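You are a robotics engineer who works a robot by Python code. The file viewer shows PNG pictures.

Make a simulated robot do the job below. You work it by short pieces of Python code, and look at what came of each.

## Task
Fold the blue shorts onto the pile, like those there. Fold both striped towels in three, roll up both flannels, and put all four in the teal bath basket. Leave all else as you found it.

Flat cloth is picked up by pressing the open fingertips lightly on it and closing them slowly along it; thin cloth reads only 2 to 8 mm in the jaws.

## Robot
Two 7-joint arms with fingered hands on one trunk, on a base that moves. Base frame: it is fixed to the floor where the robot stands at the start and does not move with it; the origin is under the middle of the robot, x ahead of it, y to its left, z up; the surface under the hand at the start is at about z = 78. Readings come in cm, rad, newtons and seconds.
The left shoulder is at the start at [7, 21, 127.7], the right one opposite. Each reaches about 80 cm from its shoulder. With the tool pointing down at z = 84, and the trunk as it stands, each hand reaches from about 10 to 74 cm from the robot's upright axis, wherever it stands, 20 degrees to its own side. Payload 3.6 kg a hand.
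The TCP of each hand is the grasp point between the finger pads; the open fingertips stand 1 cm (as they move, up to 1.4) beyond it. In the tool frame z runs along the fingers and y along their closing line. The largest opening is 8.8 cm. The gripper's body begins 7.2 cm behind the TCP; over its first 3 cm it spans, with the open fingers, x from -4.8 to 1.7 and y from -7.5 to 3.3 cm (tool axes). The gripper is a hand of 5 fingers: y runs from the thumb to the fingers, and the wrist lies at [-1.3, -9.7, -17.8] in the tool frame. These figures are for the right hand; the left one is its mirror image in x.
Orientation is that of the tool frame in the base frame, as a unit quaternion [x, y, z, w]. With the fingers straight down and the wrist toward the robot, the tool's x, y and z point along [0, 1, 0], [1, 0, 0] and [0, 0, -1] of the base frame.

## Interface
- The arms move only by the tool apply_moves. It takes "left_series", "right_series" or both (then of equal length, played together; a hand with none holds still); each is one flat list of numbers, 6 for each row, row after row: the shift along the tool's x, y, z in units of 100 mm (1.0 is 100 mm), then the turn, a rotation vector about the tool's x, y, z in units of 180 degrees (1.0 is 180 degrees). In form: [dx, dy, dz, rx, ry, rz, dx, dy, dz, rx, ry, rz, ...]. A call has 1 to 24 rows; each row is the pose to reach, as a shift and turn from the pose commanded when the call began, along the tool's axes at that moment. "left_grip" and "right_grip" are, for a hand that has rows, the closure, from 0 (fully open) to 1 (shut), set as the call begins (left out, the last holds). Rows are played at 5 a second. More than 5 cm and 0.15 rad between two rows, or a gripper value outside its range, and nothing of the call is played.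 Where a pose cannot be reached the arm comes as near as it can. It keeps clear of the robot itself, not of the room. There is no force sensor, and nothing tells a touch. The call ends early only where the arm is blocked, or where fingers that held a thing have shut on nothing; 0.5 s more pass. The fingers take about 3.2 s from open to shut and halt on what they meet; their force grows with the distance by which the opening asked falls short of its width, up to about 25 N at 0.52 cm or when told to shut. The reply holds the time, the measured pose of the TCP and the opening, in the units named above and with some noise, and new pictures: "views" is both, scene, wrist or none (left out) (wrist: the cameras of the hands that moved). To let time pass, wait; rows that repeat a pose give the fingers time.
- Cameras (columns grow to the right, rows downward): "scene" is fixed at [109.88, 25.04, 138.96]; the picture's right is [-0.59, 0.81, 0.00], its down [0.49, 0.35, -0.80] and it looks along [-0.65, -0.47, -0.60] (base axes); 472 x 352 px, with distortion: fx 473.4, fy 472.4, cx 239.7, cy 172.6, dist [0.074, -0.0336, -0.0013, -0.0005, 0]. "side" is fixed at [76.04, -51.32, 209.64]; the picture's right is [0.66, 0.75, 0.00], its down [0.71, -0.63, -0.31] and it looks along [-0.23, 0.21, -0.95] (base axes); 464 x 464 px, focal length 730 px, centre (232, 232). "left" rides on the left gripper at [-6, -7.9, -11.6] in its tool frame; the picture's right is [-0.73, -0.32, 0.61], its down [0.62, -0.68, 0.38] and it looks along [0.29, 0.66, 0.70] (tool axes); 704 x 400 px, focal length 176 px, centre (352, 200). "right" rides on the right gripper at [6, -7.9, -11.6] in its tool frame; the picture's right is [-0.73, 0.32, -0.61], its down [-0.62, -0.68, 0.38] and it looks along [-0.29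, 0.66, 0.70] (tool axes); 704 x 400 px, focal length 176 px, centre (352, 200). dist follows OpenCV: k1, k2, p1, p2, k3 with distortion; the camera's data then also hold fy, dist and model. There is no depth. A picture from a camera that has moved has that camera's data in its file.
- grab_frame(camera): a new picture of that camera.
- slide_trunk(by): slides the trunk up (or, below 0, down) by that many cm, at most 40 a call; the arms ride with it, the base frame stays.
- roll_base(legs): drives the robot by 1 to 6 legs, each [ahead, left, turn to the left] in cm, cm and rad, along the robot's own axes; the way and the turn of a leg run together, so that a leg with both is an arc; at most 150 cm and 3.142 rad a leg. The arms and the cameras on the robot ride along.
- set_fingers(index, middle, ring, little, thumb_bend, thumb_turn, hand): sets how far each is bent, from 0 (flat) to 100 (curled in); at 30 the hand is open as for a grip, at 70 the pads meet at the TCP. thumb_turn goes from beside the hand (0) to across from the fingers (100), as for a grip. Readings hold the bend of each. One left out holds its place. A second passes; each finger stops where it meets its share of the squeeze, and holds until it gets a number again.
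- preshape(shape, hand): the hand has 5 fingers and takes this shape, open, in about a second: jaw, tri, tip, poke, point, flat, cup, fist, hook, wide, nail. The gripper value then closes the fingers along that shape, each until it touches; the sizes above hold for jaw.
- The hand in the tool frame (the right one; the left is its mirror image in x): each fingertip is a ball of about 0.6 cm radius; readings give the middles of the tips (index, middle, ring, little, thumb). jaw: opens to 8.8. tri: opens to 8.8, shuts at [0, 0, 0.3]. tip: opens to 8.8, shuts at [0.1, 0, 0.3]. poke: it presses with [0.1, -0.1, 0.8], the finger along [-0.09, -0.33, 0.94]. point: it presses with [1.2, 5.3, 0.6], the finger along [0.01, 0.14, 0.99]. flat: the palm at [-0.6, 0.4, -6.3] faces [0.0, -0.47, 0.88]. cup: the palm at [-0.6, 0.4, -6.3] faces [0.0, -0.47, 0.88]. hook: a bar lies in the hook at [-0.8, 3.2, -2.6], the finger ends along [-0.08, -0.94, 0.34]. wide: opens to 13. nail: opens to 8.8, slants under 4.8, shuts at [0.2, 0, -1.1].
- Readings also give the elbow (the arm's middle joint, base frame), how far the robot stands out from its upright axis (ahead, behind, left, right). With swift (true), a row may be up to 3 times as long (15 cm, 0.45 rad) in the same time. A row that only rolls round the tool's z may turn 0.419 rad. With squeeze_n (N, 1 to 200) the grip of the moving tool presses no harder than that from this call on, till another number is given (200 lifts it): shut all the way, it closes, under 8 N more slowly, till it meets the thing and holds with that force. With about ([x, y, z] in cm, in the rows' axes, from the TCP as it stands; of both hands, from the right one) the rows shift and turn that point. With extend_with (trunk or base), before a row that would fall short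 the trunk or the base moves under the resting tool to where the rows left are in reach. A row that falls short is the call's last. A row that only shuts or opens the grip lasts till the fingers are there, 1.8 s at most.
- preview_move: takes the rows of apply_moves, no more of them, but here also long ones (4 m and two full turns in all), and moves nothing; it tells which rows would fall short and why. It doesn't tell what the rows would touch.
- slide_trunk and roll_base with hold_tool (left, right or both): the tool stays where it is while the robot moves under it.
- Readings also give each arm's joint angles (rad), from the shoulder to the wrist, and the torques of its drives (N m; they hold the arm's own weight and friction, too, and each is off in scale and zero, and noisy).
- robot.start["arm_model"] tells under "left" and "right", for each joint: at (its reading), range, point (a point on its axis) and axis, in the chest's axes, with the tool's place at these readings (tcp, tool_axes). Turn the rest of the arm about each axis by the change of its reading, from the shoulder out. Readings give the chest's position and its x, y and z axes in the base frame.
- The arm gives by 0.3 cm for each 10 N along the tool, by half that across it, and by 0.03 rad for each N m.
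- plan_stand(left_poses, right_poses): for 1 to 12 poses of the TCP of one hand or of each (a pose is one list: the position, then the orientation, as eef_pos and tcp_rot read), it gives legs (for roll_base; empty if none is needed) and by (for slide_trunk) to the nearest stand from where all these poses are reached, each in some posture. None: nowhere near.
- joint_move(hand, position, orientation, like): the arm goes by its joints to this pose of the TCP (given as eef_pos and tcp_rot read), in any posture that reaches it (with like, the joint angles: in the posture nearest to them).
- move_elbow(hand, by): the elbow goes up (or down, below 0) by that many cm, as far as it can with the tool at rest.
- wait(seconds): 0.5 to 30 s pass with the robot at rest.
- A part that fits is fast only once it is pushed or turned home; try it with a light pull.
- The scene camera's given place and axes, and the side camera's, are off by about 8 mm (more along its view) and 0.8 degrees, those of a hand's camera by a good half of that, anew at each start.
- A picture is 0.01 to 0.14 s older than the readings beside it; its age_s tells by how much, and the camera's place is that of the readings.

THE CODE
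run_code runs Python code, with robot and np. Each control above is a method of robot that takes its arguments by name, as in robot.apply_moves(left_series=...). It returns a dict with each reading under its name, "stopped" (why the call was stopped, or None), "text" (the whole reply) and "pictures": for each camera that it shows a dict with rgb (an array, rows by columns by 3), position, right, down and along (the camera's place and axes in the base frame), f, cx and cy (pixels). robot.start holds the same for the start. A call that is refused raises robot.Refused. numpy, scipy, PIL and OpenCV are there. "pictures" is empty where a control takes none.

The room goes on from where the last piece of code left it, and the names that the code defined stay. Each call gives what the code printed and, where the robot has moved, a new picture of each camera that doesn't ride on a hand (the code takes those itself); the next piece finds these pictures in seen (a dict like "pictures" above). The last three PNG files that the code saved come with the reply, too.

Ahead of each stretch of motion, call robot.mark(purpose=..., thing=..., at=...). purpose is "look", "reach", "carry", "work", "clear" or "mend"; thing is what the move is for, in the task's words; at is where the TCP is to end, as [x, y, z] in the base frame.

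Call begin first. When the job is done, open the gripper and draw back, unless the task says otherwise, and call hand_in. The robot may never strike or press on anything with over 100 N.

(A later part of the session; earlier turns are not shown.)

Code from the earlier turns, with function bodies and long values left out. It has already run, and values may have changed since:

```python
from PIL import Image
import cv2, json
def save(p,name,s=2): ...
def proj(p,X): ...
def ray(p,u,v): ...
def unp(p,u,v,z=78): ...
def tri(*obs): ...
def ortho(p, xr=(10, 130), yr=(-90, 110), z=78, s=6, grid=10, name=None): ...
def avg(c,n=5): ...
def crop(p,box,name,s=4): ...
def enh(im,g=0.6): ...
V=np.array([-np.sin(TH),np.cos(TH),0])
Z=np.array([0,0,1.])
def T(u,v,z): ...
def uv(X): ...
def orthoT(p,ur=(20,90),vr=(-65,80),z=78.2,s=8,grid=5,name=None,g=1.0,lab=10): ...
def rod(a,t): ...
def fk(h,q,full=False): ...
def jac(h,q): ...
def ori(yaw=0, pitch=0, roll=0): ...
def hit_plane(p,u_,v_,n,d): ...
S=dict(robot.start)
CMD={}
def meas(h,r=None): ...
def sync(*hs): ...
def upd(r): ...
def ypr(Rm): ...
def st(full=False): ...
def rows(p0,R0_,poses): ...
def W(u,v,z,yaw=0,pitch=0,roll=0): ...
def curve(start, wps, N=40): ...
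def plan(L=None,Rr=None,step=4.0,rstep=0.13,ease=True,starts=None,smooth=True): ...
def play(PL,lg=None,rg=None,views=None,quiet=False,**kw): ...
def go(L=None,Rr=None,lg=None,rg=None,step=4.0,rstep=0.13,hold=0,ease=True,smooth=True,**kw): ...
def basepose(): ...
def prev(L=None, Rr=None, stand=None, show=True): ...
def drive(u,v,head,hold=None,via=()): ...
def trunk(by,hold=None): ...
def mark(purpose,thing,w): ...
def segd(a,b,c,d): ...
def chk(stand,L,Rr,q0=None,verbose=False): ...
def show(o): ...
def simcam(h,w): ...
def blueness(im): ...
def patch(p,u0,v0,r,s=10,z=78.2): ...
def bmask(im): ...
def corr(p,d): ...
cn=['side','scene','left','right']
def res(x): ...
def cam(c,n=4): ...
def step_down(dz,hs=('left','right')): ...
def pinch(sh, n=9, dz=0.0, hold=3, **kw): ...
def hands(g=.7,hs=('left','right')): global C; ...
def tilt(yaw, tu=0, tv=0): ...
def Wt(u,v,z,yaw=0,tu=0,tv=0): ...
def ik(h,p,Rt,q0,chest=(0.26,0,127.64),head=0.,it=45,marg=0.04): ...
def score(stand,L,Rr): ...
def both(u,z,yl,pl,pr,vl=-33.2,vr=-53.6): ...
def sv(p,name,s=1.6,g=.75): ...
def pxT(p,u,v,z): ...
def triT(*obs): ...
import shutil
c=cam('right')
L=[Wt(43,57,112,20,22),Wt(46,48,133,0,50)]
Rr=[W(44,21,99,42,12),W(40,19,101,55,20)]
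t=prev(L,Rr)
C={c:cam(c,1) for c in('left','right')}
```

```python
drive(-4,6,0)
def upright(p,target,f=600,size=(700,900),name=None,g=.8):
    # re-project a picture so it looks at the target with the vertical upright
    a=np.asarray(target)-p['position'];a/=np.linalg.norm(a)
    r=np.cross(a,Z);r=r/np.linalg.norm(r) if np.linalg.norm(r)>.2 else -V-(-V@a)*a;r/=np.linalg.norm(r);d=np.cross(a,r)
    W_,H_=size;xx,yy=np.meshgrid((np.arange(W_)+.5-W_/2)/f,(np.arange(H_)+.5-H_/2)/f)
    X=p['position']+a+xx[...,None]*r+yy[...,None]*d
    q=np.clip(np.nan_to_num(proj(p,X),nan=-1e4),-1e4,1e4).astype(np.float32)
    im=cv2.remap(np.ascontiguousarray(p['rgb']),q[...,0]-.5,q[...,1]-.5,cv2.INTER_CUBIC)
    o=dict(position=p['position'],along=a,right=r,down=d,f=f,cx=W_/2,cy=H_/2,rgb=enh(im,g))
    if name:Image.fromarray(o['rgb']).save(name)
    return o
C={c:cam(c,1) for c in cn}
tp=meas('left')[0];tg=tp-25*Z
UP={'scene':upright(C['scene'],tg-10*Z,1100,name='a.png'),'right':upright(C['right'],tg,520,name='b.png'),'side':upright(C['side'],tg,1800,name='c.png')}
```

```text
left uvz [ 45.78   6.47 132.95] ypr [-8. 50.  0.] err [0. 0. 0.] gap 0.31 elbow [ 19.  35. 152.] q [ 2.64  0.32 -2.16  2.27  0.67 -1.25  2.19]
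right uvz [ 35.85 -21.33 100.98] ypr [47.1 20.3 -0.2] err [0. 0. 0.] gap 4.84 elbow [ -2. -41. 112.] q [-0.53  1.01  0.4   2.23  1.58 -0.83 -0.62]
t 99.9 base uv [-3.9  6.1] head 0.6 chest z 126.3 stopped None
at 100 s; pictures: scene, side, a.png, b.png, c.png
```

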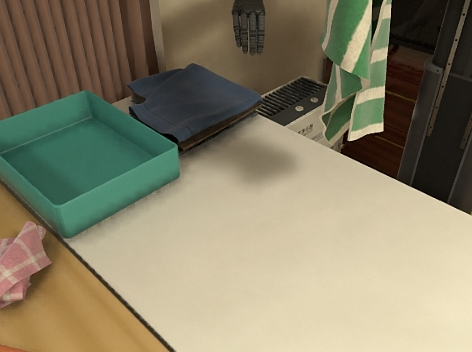

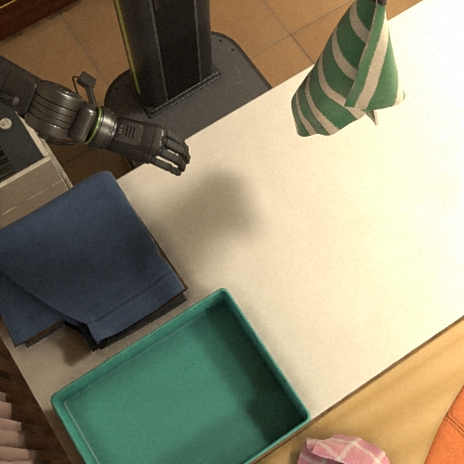

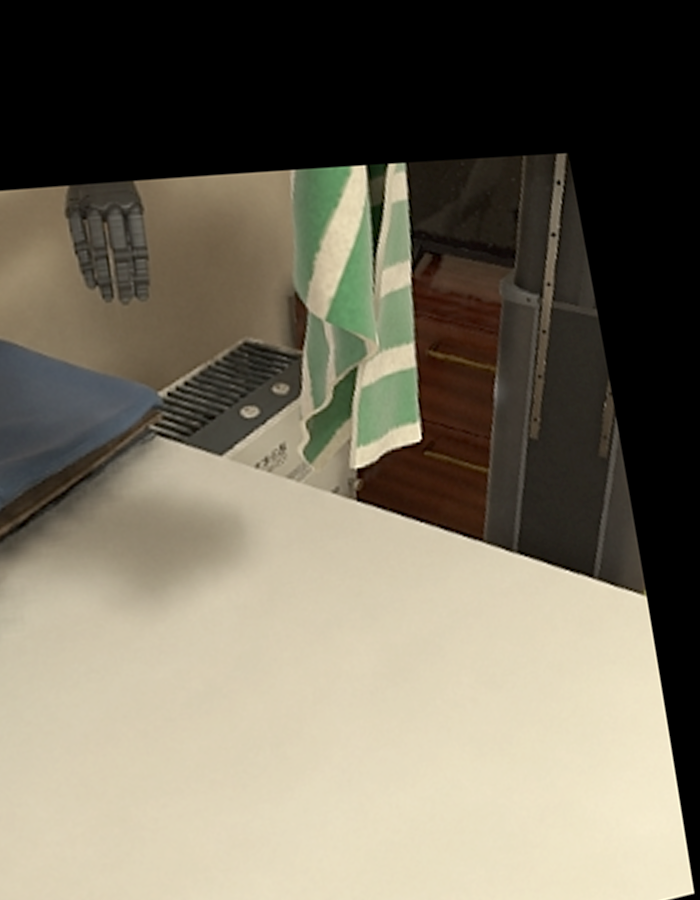

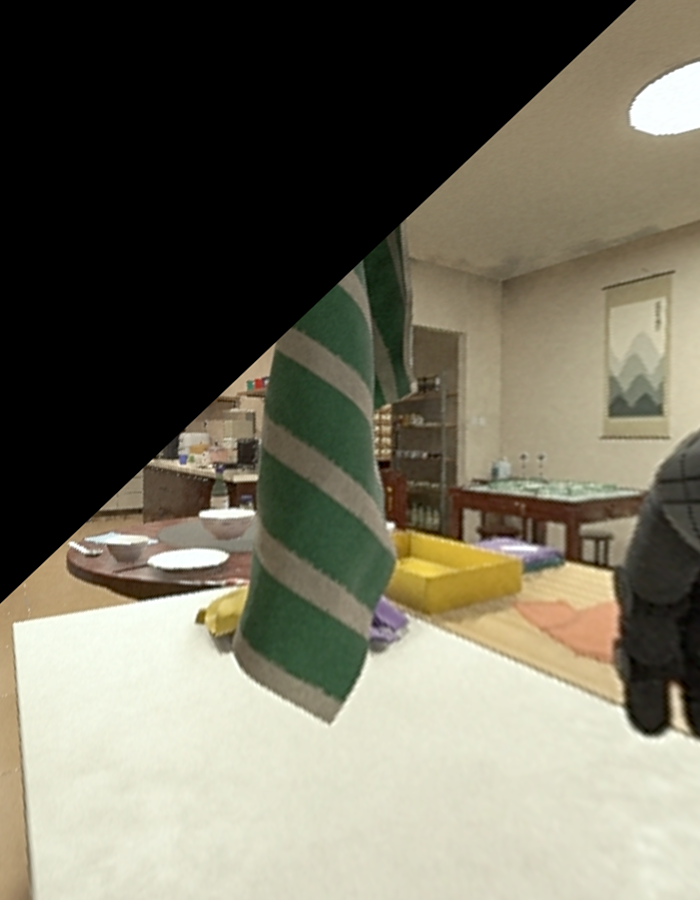

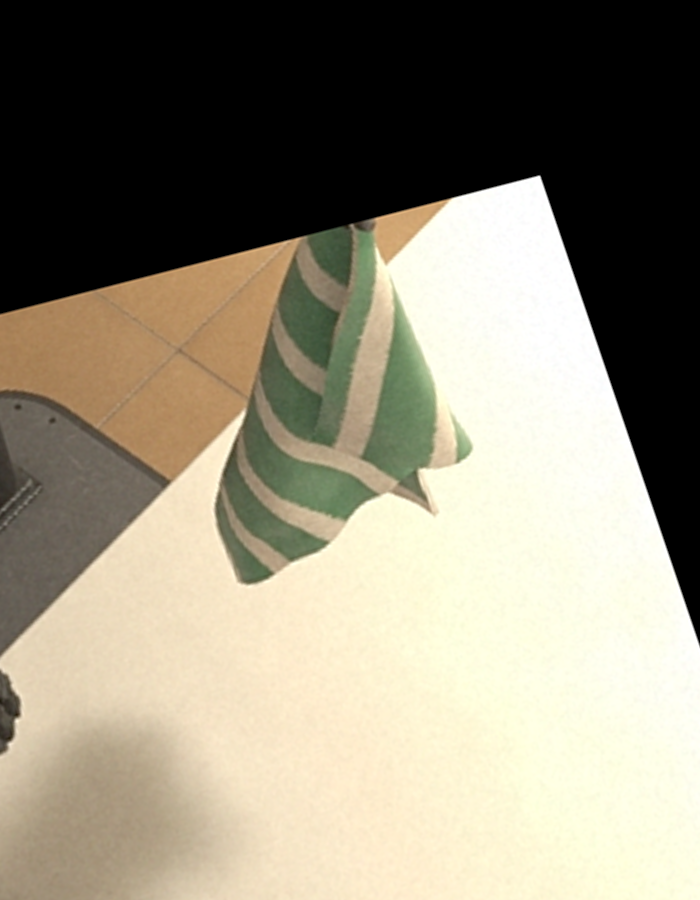

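```python
import time
for i in range(3): robot.grab_frame(camera='side')
C={c:cam(c,1) for c in cn}
tg=T(50,5,108)
UP={'scene':upright(C['scene'],tg,1700,name='a.png'),'right':upright(C['right'],tg,1100,name='b.png'),'side':upright(C['side'],tg,3000,name='c.png')}
print(robot.grab_frame(camera='side').get('time_s'))
```

```text
None
at 105 s; pictures: a.png, b.png, c.png
```

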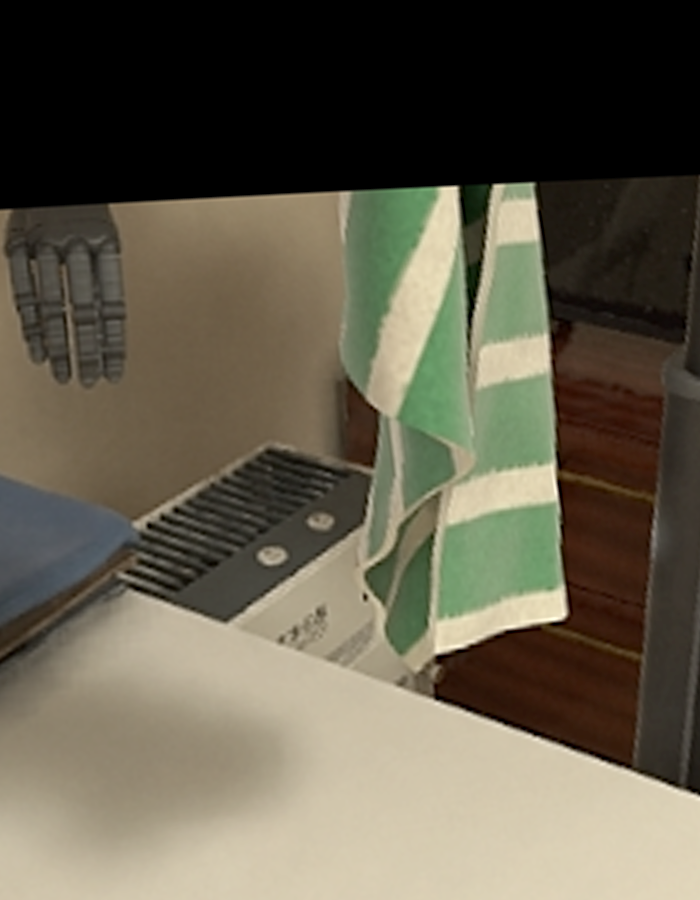

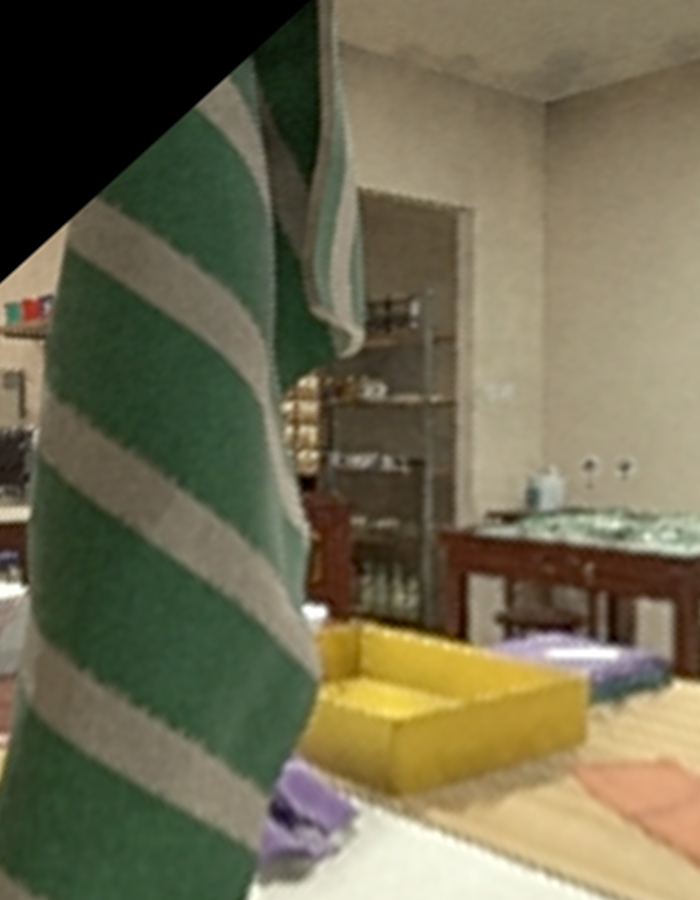

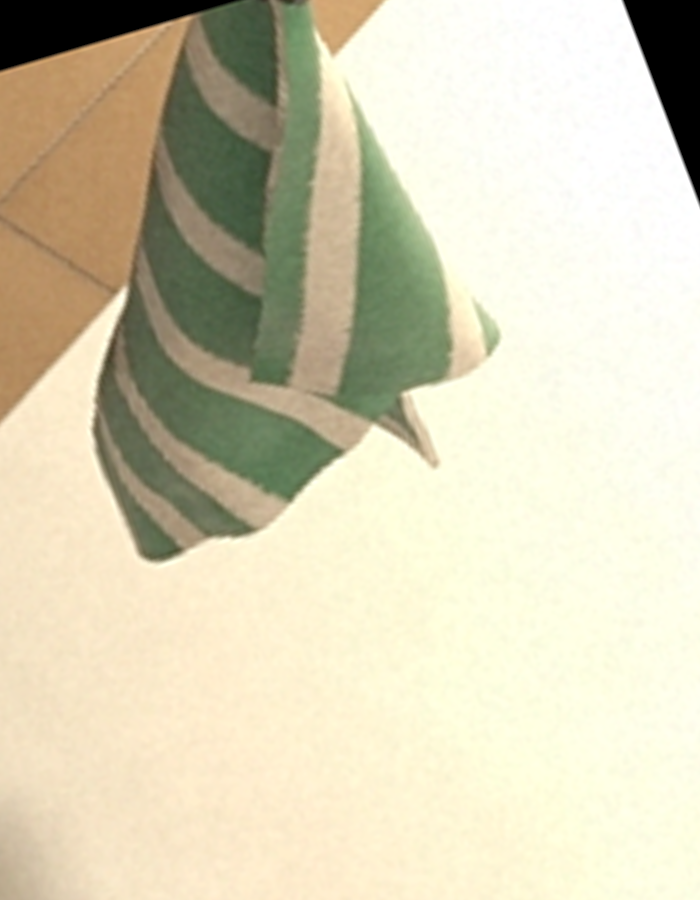

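```python
def triU(nm,**k):
    X,e=tri(*[(UP[c],*px) for c,px in k.items()]);print(nm,uv(X).round(1),np.round(e,2));return uv(X)
triU('B',side=(250,380),right=(312,308),scene=(342,362))
triU('B white',side=(315,390),right=(345,335),scene=(383,412))
triU('flap end',side=(495,345),scene=(470,460))
triU('C',side=(437,466),scene=(435,655))
triU('D',side=(150,561),scene=(415,675))
triU('edge up',side=(272,160),right=(322,50))
triU('body',side=(275,517),right=(315,675),scene=(362,570))
```

```text
B [ 47.    3.3 112. ] [0.55 0.93 1.33]
B white [ 49.    5.3 111. ] [0.72 1.39 1.53]
flap end [ 52.2  11.6 109.9] [0.41 0.41]
C [ 50.9  10.  100. ] [0.08 0.08]
D [40.6  3.  90.8] [0.02 0.02]
edge up [ 47.2   5.2 122.9] [1.49 1.49]
body [ 47.1   3.8 100.4] [0.24 0.22 0.03]
at 105 s; pictures: none, as the robot has not moved
```

```python
def motion(c='side',n=6):
    fr=[robot.grab_frame(camera=c)['pictures'][c]['rgb'].astype(float) for i in range(n)]
    fr=[cv2.GaussianBlur(f,(5,5),0) for f in fr]
    return [int((np.abs(a-b).mean(-1)>25).sum()) for a,b in zip(fr[:-1],fr[1:])]
print(motion())
C={c:cam(c,1) for c in ('side','scene','right')}
UP={'scene':upright(C['scene'],tg,1700,name='a.png'),'right':upright(C['right'],tg,1100,name='b.png'),'side':upright(C['side'],tg,3000,name='c.png')}
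```

```text
[0, 0, 0, 0, 0]
at 106 s; pictures: a.png, b.png, c.png
```

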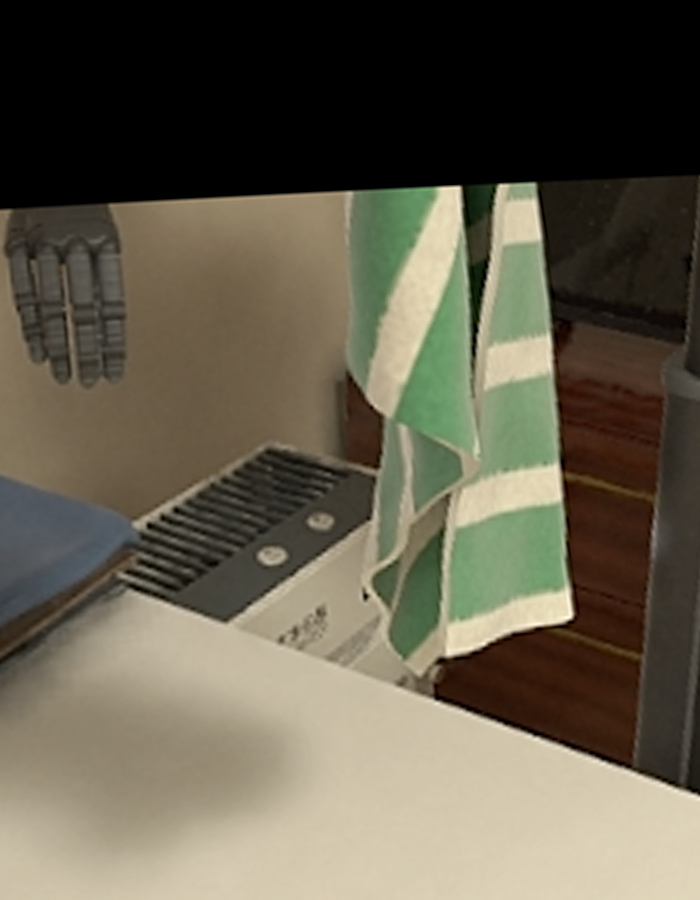

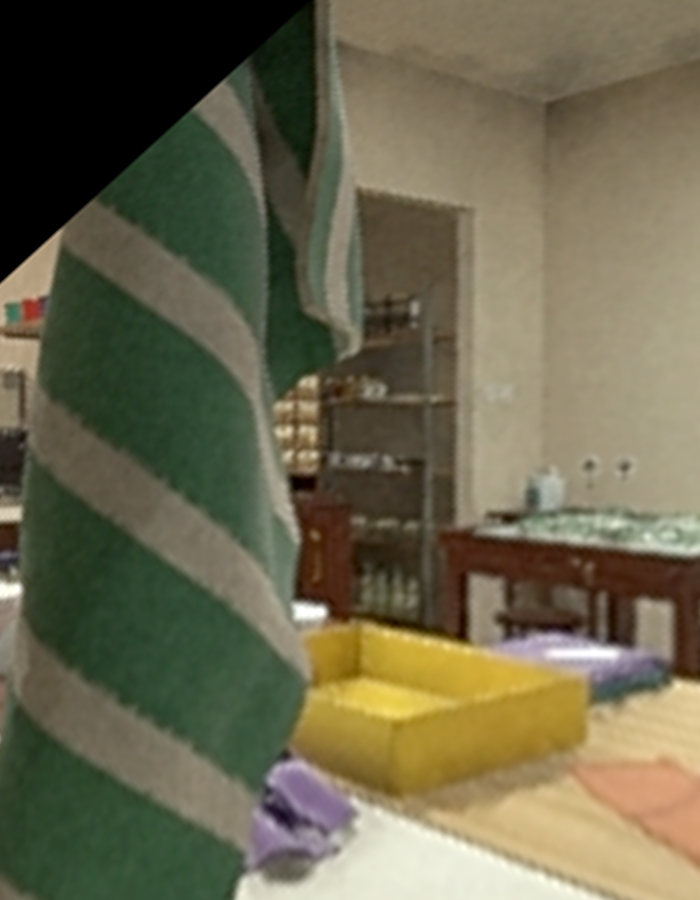

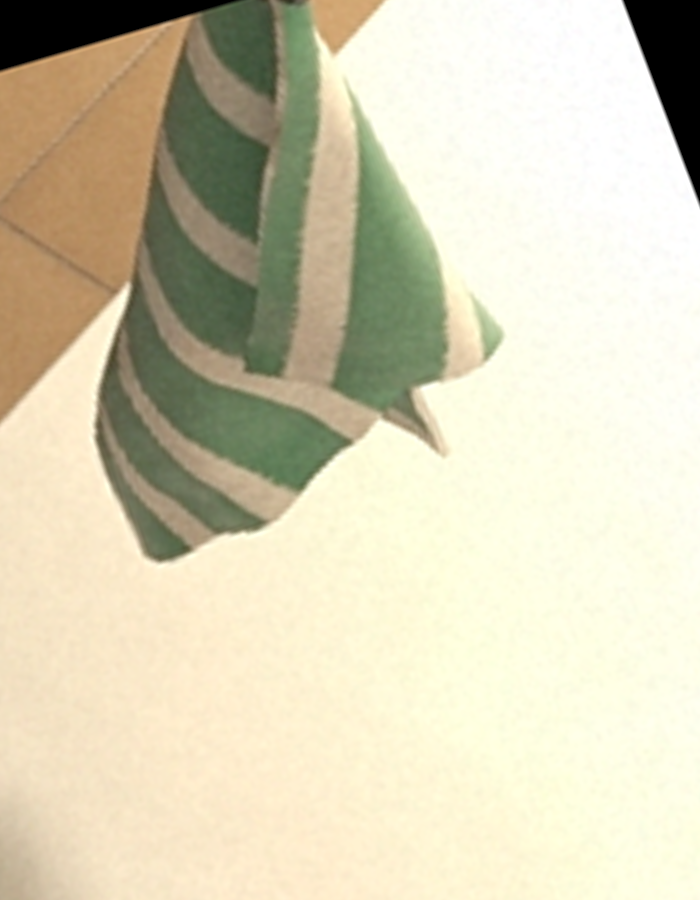

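```python
def tipsW(h):
    p,Rm=meas(h);return np.array([p+Rm@np.array(t) for t in S[h+'_fingertips']])
def draw(p,pts,name=None,col=(255,0,0),r=3):
    im=p['rgb'].copy()
    for X in pts:
        q=proj(p,X)
        if np.all(np.isfinite(q)): cv2.circle(im,(int(q[0]),int(q[1])),r,col,1,cv2.LINE_AA)
    if name:Image.fromarray(im).save(name)
    return im
tw=tipsW('right');c0=tw.mean(0)
ims=[]
for c,f in(('scene',5000),('side',6000),('right',800)):
    u_=upright(cam(c,6),c0,f,(500,600),g=.6);ims.append(draw(u_,tw,r=int(.6*f/np.linalg.norm(c0-u_['position']))))
Image.fromarray(np.hstack(ims)).save('a.png')
triU('B',side=(246,371),right=(305,308));triU('B',side=(246,371),scene=(346,360));triU('B',right=(305,308),scene=(346,360))
triU('Bw',side=(308,381),right=(340,330));triU('Bw',side=(308,381),scene=(384,413));
```

```text
B [ 46.5   3.3 112.9] [0.05 0.05]
B [ 46.5   3.4 111.1] [0.88 0.88]
B [ 48.5   4.6 112.4] [1.01 1.01]
Bw [ 48.6   4.3 112.4] [0.27 0.27]
Bw [ 47.6   5.6 109.2] [0.42 0.42]
at 106 s; pictures: a.png
```

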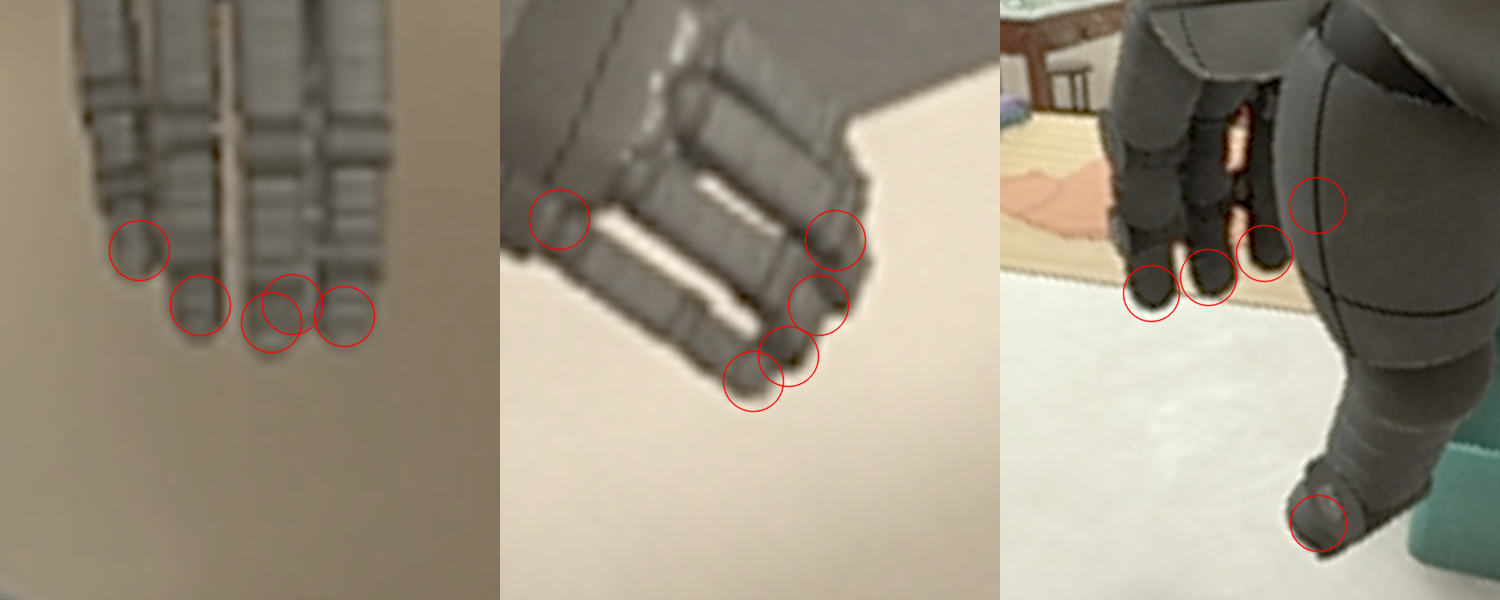

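```python
def Wz(u,v,z,zd,yd):
    zd=T(*zd);zd/=np.linalg.norm(zd);yd=T(*yd);yd=yd-(yd@zd)*zd;yd/=np.linalg.norm(yd)
    return (T(u,v,z),np.array([np.cross(yd,zd),yd,zd]).T)
zd=(0.22,0.96,-0.15);yd=(1,-0.2,0)
Rr=[Wz(46.3,-2.5,115.2,zd,yd)]
t=prev(None,Rr+[Wz(47.8,5.2,114.2,zd,yd)])
mark('reach','green striped towel',W(47.8,5.2,114.2))
if 'every row' in t: go(None,Rr,rg=0.42)
C={c:cam(c,2) for c in ('side','scene','right')}
tg=T(47,4,113)
UP={'scene':upright(C['scene'],tg,1700,name='a.png'),'right':upright(C['right'],tg,600,name='b.png'),'side':upright(C['side'],tg,3000,name='c.png')}
```

```text
every row is in reach
left uvz [ 45.77   6.48 132.95] ypr [-8. 50.  0.] err [-0.    0.01  0.  ] gap 0.31 elbow [ 19.  35. 152.] q [ 2.64  0.32 -2.16  2.28  0.67 -1.25  2.19]
right uvz [ 46.3   -2.5  115.22] ypr [-12.9   0.1  81.1] err [-0.    0.    0.02] gap 5.01 elbow [ 11. -29. 100.] q [ 0.19  0.5  -0.16  2.26  0.86 -0.81  1.34]
t 109.2 base uv [-3.9  6.1] head 0.6 chest z 126.3 stopped None
at 109 s; pictures: scene, side, a.png, b.png, c.png
```

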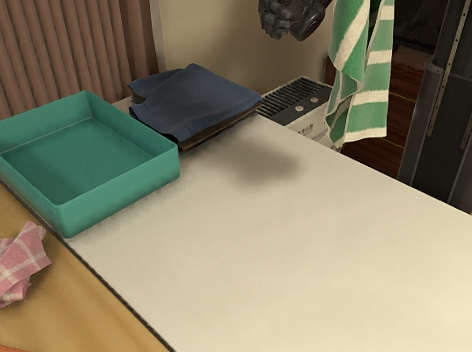

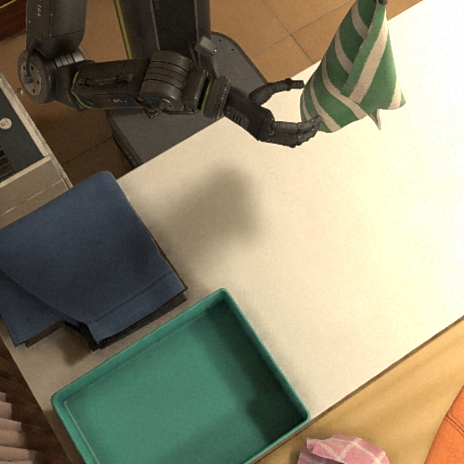

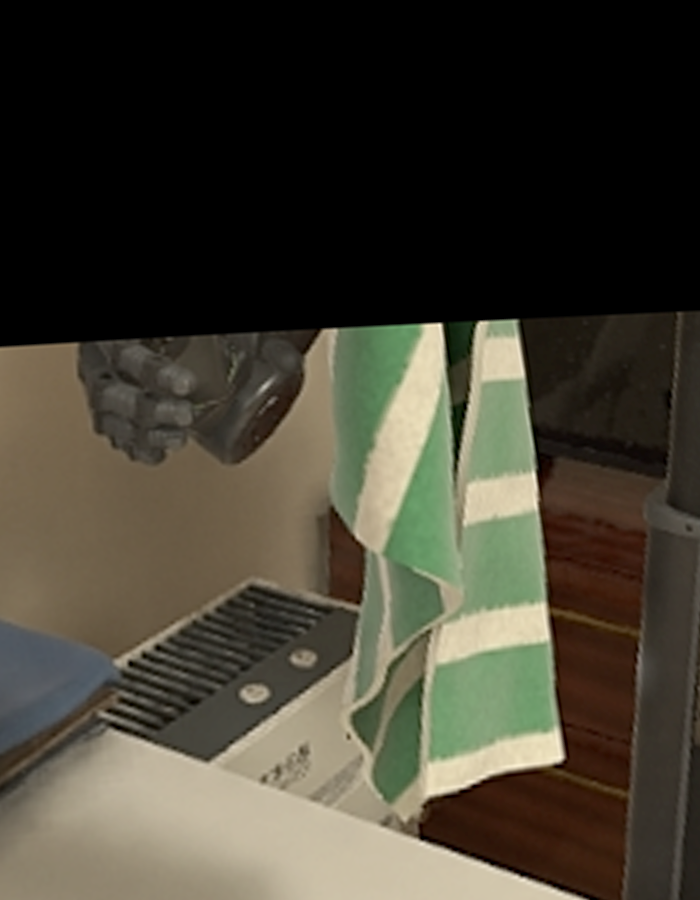

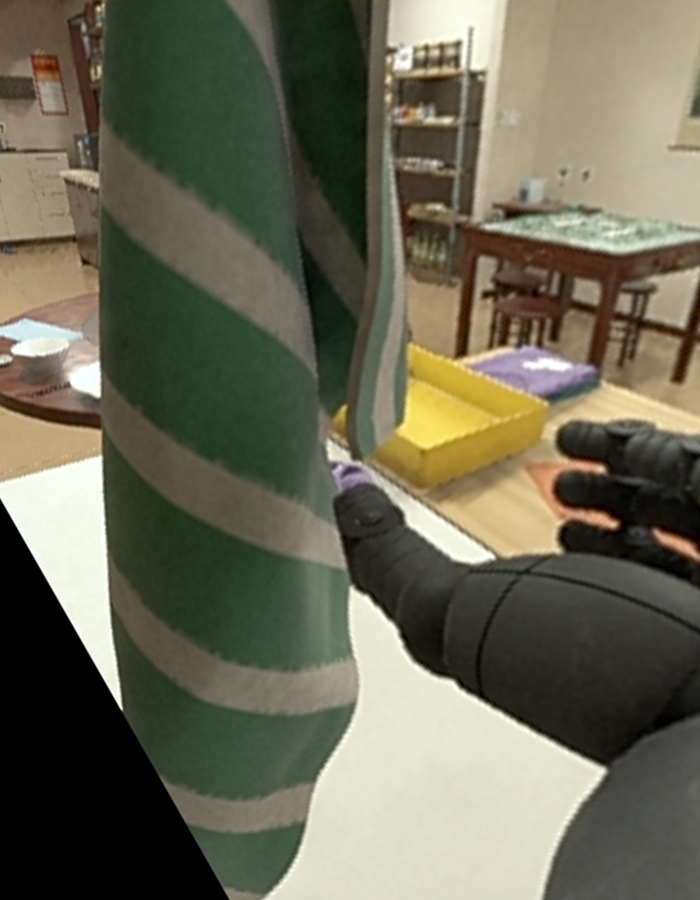

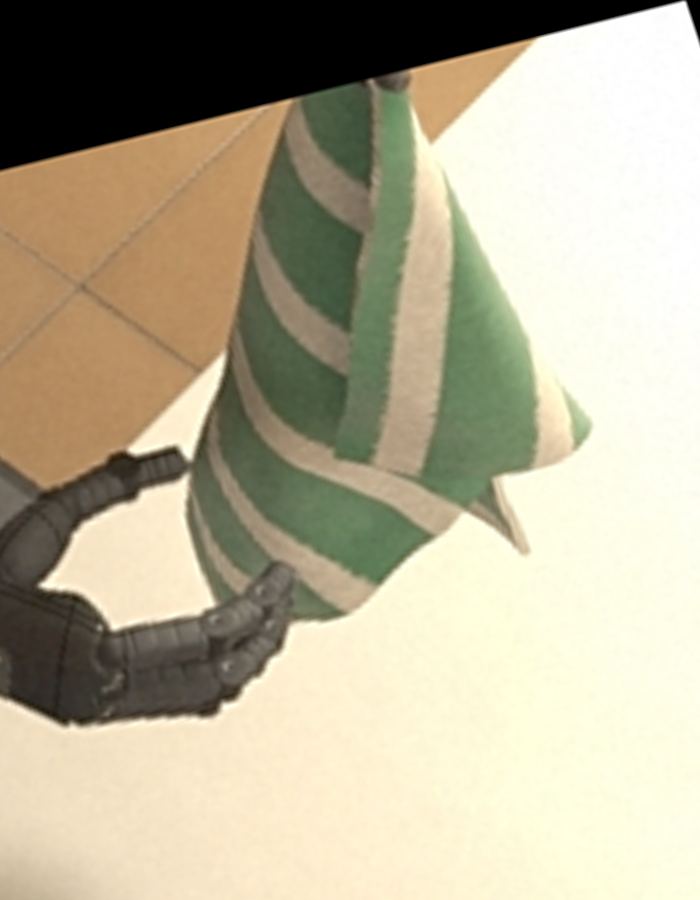

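```python
triU('B',side=(335,458),right=(353,455))
triU('B white1',side=(374,464),right=(374,450));triU('B white2',side=(421,477),right=(397,428))
triU('body',side=(345,355),right=(305,335))
triU('body2',side=(400,497),right=(340,555))
print(uv(UP['right']['position']))
for z in (113,114,115,116):
    for nm,x in (('edge',{113:350,114:352,115:357,116:362}[z]),('body',{113:332,114:322,115:318,116:315}[z])):
        pass
# points along the flap's edge, assuming the side camera's line
for a,b in [((346,400),(353,385)),((351,330),(364,290)),((360,262),(366,190))]:
    triU('edge',side=a,right=b)
```

```text
B [ 46.8   3.4 113.1] [0.07 0.07]
B white1 [ 48.    4.1 112.7] [0.11 0.11]
B white2 [ 49.7   4.8 112.8] [0.05 0.05]
body [ 45.9   5.1 117.1] [0.06 0.06]
body2 [ 47.8   6.2 106.7] [0.25 0.25]
[ 36.33575153 -11.15076584 123.26572881]
edge [ 46.8   4.  115.7] [0.34 0.34]
edge [ 46.9   4.4 119.1] [0.9 0.9]
edge [ 46.9   5.  122.1] [1.3 1.3]
at 109 s; pictures: none, as the robot has not moved
```

```python
zd=(0.6,0.8,-0.1);yd=(0.8,-0.6,0)
Rr=[Wz(46.6,0.2,114.9,zd,yd),Wz(48.3,2.2,114.9,zd,yd),Wz(50.7,3.7,114.9,zd,yd)]
t=prev(None,Rr)
if 'every row' in t: go(None,Rr,step=1.5)
C={c:cam(c,2) for c in ('side','scene','right')}
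tg=T(48,4,114)
UP={'scene':upright(C['scene'],tg,2500,(700,600),name='a.png'),'right':upright(C['right'],tg,700,(700,600),name='b.png'),'side':upright(C['side'],tg,4000,(700,600),name='c.png')}
```

```text
every row is in reach
left uvz [ 45.76   6.51 132.95] ypr [-8. 50.  0.] err [-0.02  0.04  0.  ] gap 0.31 elbow [ 19.  35. 152.] q [ 2.64  0.32 -2.16  2.28  0.67 -1.25  2.19]
right uvz [ 50.76   3.68 114.94] ypr [-37.1   0.1  84.3] err [ 0.06 -0.02  0.04] gap 5.01 elbow [ 14. -19.  98.] q [ 0.26  0.17 -0.47  2.2  -0.17 -0.92  1.89]
t 111.4 base uv [-3.9  6.1] head 0.6 chest z 126.31 stopped None
at 112 s; pictures: scene, side, a.png, b.png, c.png
```

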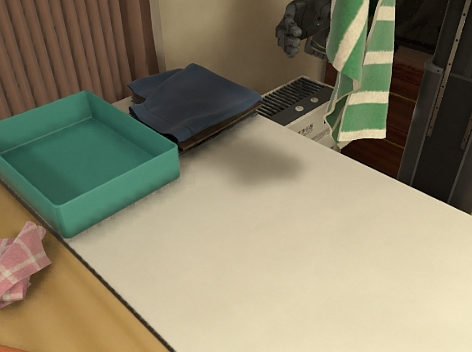

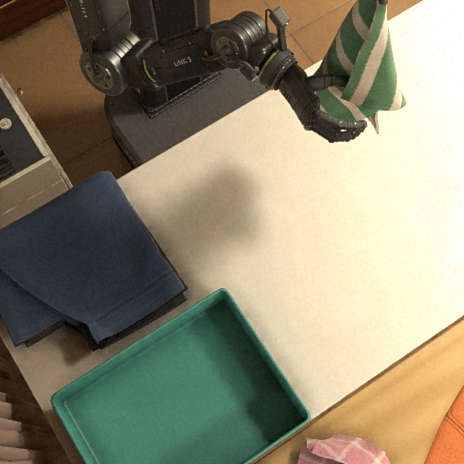

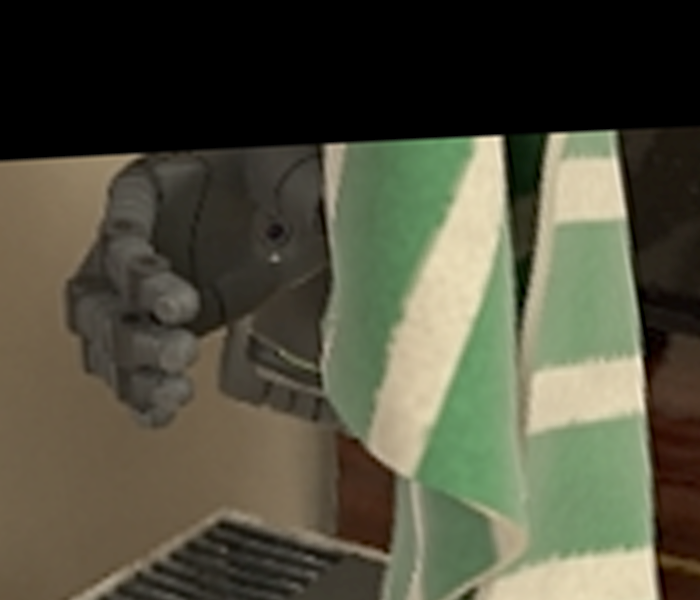

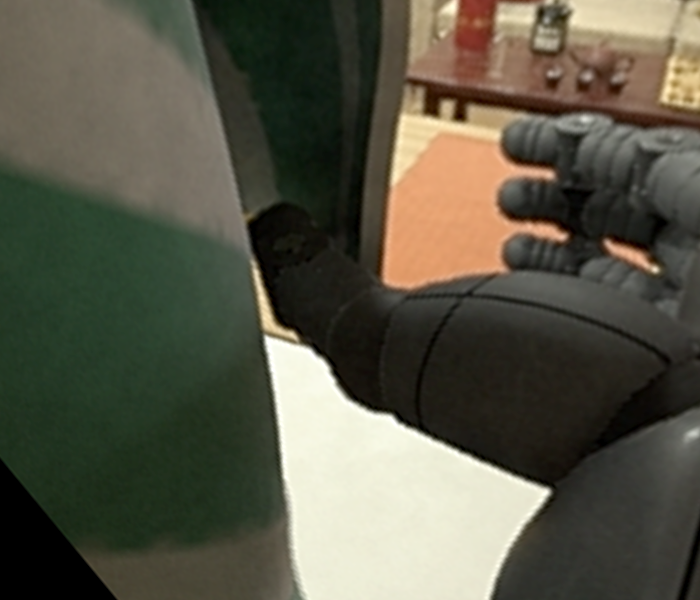

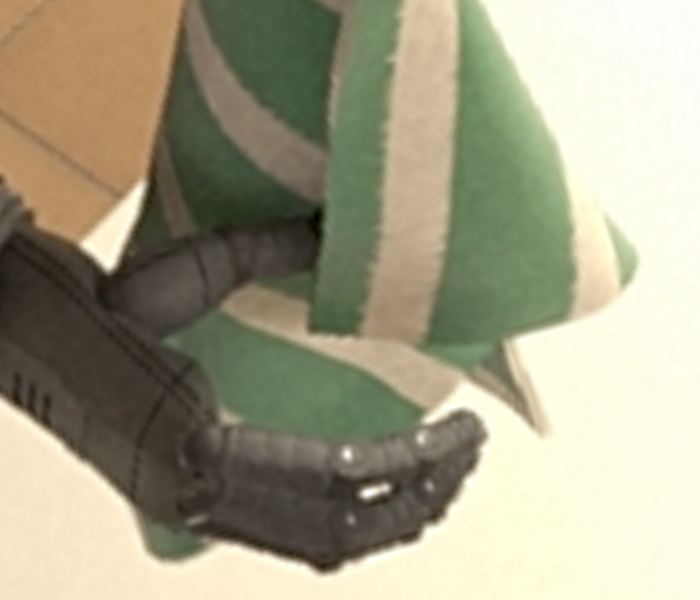

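```python
p,Rm=CMD['right']
PL={'right':[(p+min(1,(i+1)/8)*(-1.8*Rm[:,1]+0.4*Rm[:,2]),Rm) for i in range(12)]}
play(PL,rg=1);print(S['right_bend'],S['right_fingertips'])
C={c:cam(c,2) for c in ('side','scene','right')}
UP={'scene':upright(C['scene'],tg,2500,(700,600),name='a.png'),'right':upright(C['right'],tg,700,(700,600),name='b.png'),'side':upright(C['side'],tg,4000,(700,600),name='c.png')}
```

```text
left uvz [ 45.77   6.51 132.95] ypr [-8. 50.  0.] err [-0.01  0.04  0.  ] gap 0.31 elbow [ 19.  35. 152.] q [ 2.64  0.32 -2.16  2.28  0.67 -1.25  2.19]
right uvz [ 49.56   5.03 114.88] ypr [-37.1   0.1  84.3] err [ 0.06 -0.07  0.02] gap 0.0 elbow [ 14. -20.  98.] q [ 0.29  0.23 -0.58  2.22 -0.26 -0.96  2.04]
t 117.5 base uv [-3.9  6.1] head 0.6 chest z 126.29 stopped None
[68.0, 71.0, 72.0, 72.0, 70.0, 100.0] [[0.58, 0.39, 0.42], [-1.06, 0.15, 0.48], [-2.37, -0.18, 0.01], [-3.59, 0.14, -1.02], [0.03, -0.81, 0.28]]
at 118 s; pictures: scene, side, a.png, b.png, c.png
```

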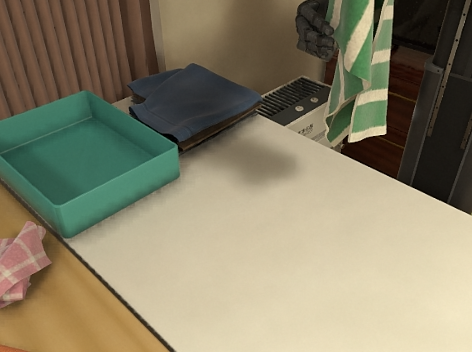

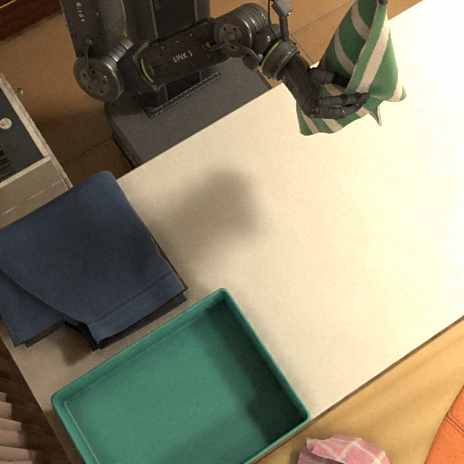

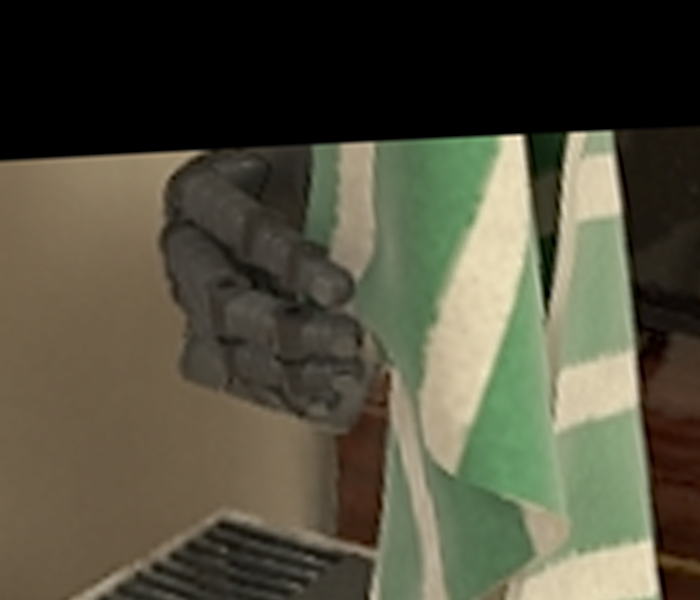

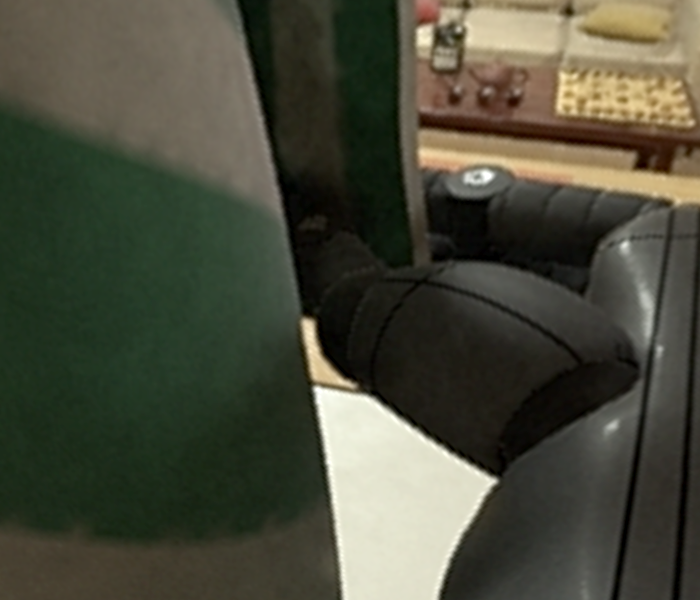

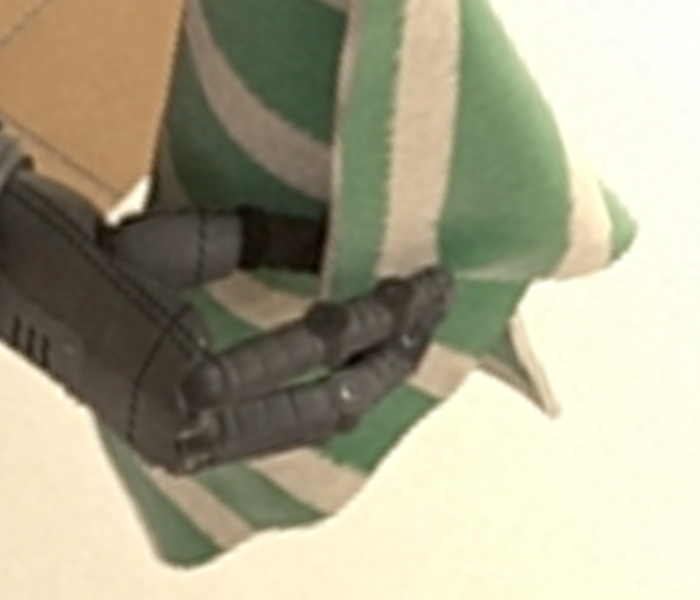

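```python
mark('work','green striped towel',W(58,-4,120))
L=[Wt(51,10,127,-8,43),Wt(58,13.5,119,-8,35)];Rr=[Wz(53,-2.5,117,(0.65,0.5,-0.55),(0.75,-0.25,0.5)),Wt(58,-4.5,119.5,10,35)]
t=prev(L,Rr)
if 'every row' in t: go(L,Rr,step=3)
print(S['left_bend'],S['right_bend'])
C={c:cam(c,1) for c in cn}
tg=T(58,4,104)
UP={'scene':upright(C['scene'],tg,1000,(800,800),name='a.png'),'side':upright(C['side'],tg,2000,(800,800),name='c.png')};sv(C['right'],'b.png')
```

```text
every row is in reach
left uvz [ 58.04  13.38 119.08] ypr [-9.6 34.7  5.5] err [ 0.04 -0.12  0.08] gap 0.31 elbow [ 27.  40. 140.] q [ 2.15  0.49 -2.2   1.95  0.5  -1.02  1.84]
right uvz [ 58.04  -4.6  119.49] ypr [11.8 34.4 -6.7] err [ 0.04 -0.1  -0.01] gap 0.0 elbow [ 28. -31. 116.] q [ 1.11  0.64 -0.92  2.    0.3  -1.32  0.86]
t 121.8 base uv [-3.9  6.1] head 0.6 chest z 126.25 stopped None
[57.0, 74.0, 70.0, 48.0, 76.0, 100.0] [68.0, 71.0, 72.0, 72.0, 70.0, 100.0]
at 122 s; pictures: scene, side, a.png, c.png, b.png
```

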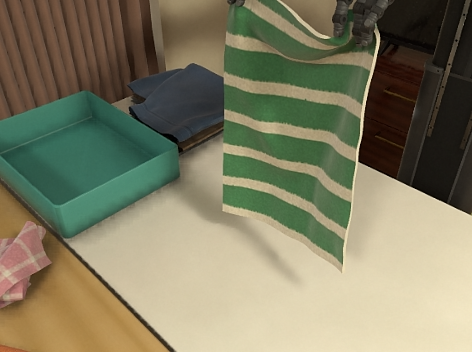

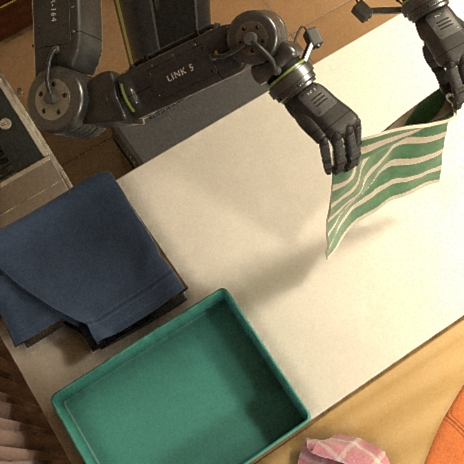

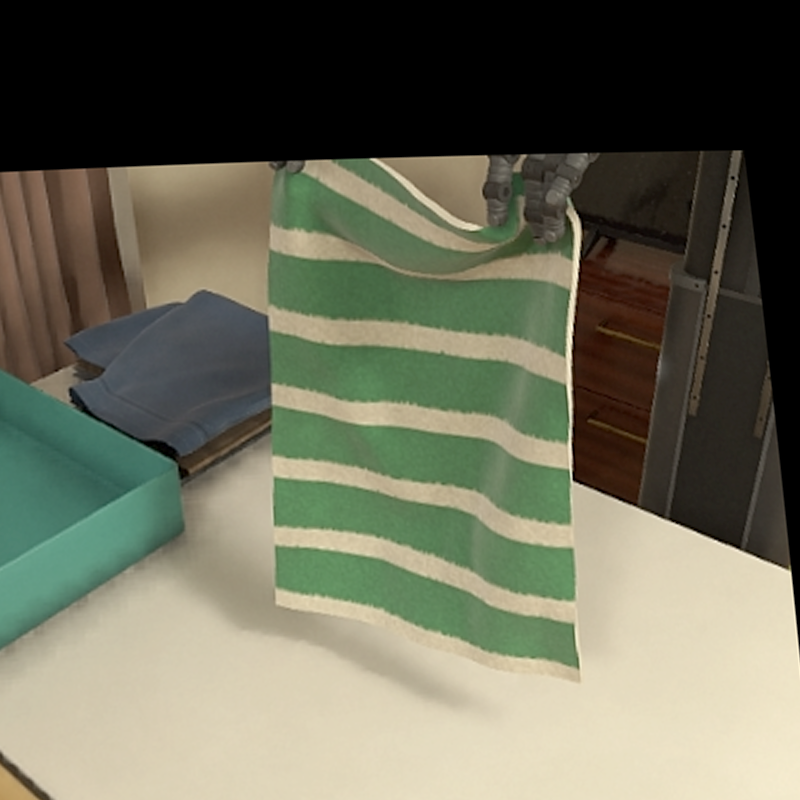

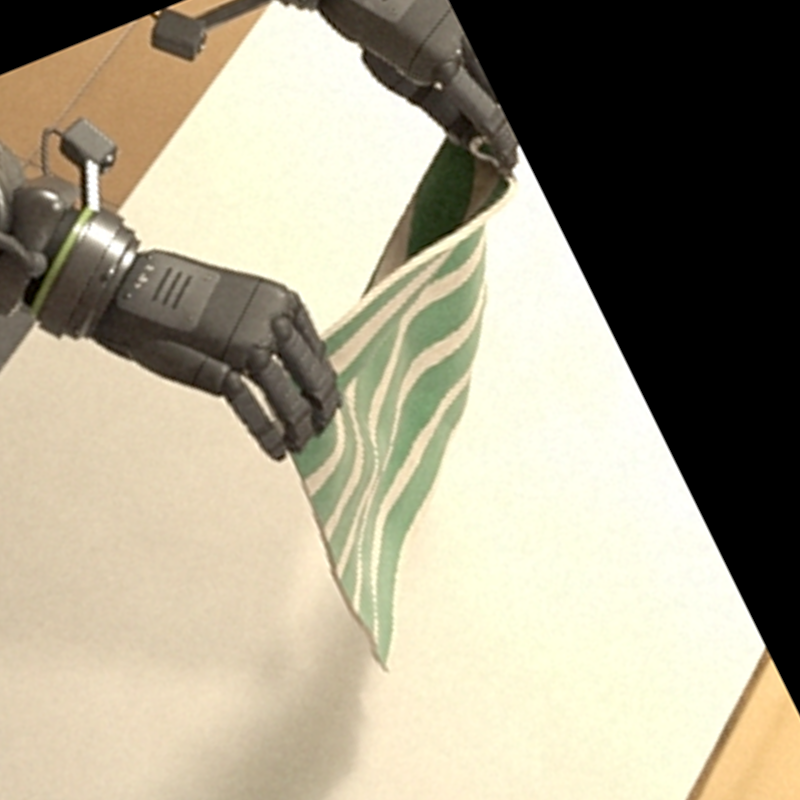

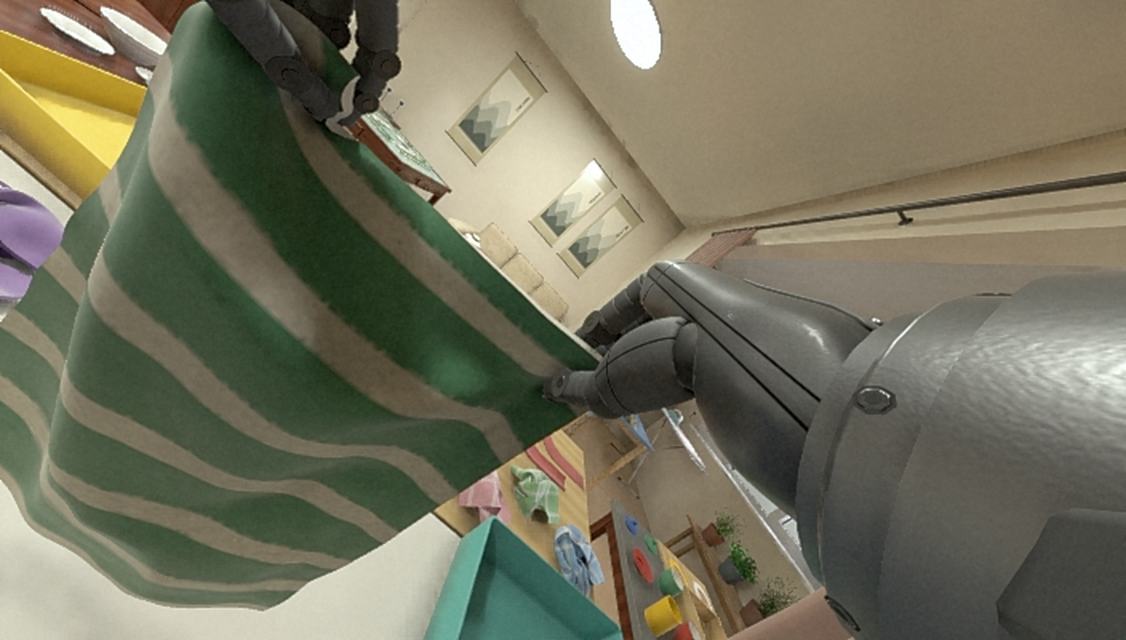

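```python
print(motion())
C={c:cam(c,1) for c in cn}
UP={'scene':upright(C['scene'],tg,1000,(800,800),name='a.png'),'left':upright(C['left'],T(58,4,95),450,(800,800),name='b.png'),'right':upright(C['right'],T(58,4,95),450,(800,800),name='c.png')}
```

```text
[99, 18, 0, 0, 0]
at 125 s; pictures: a.png, b.png, c.png
```

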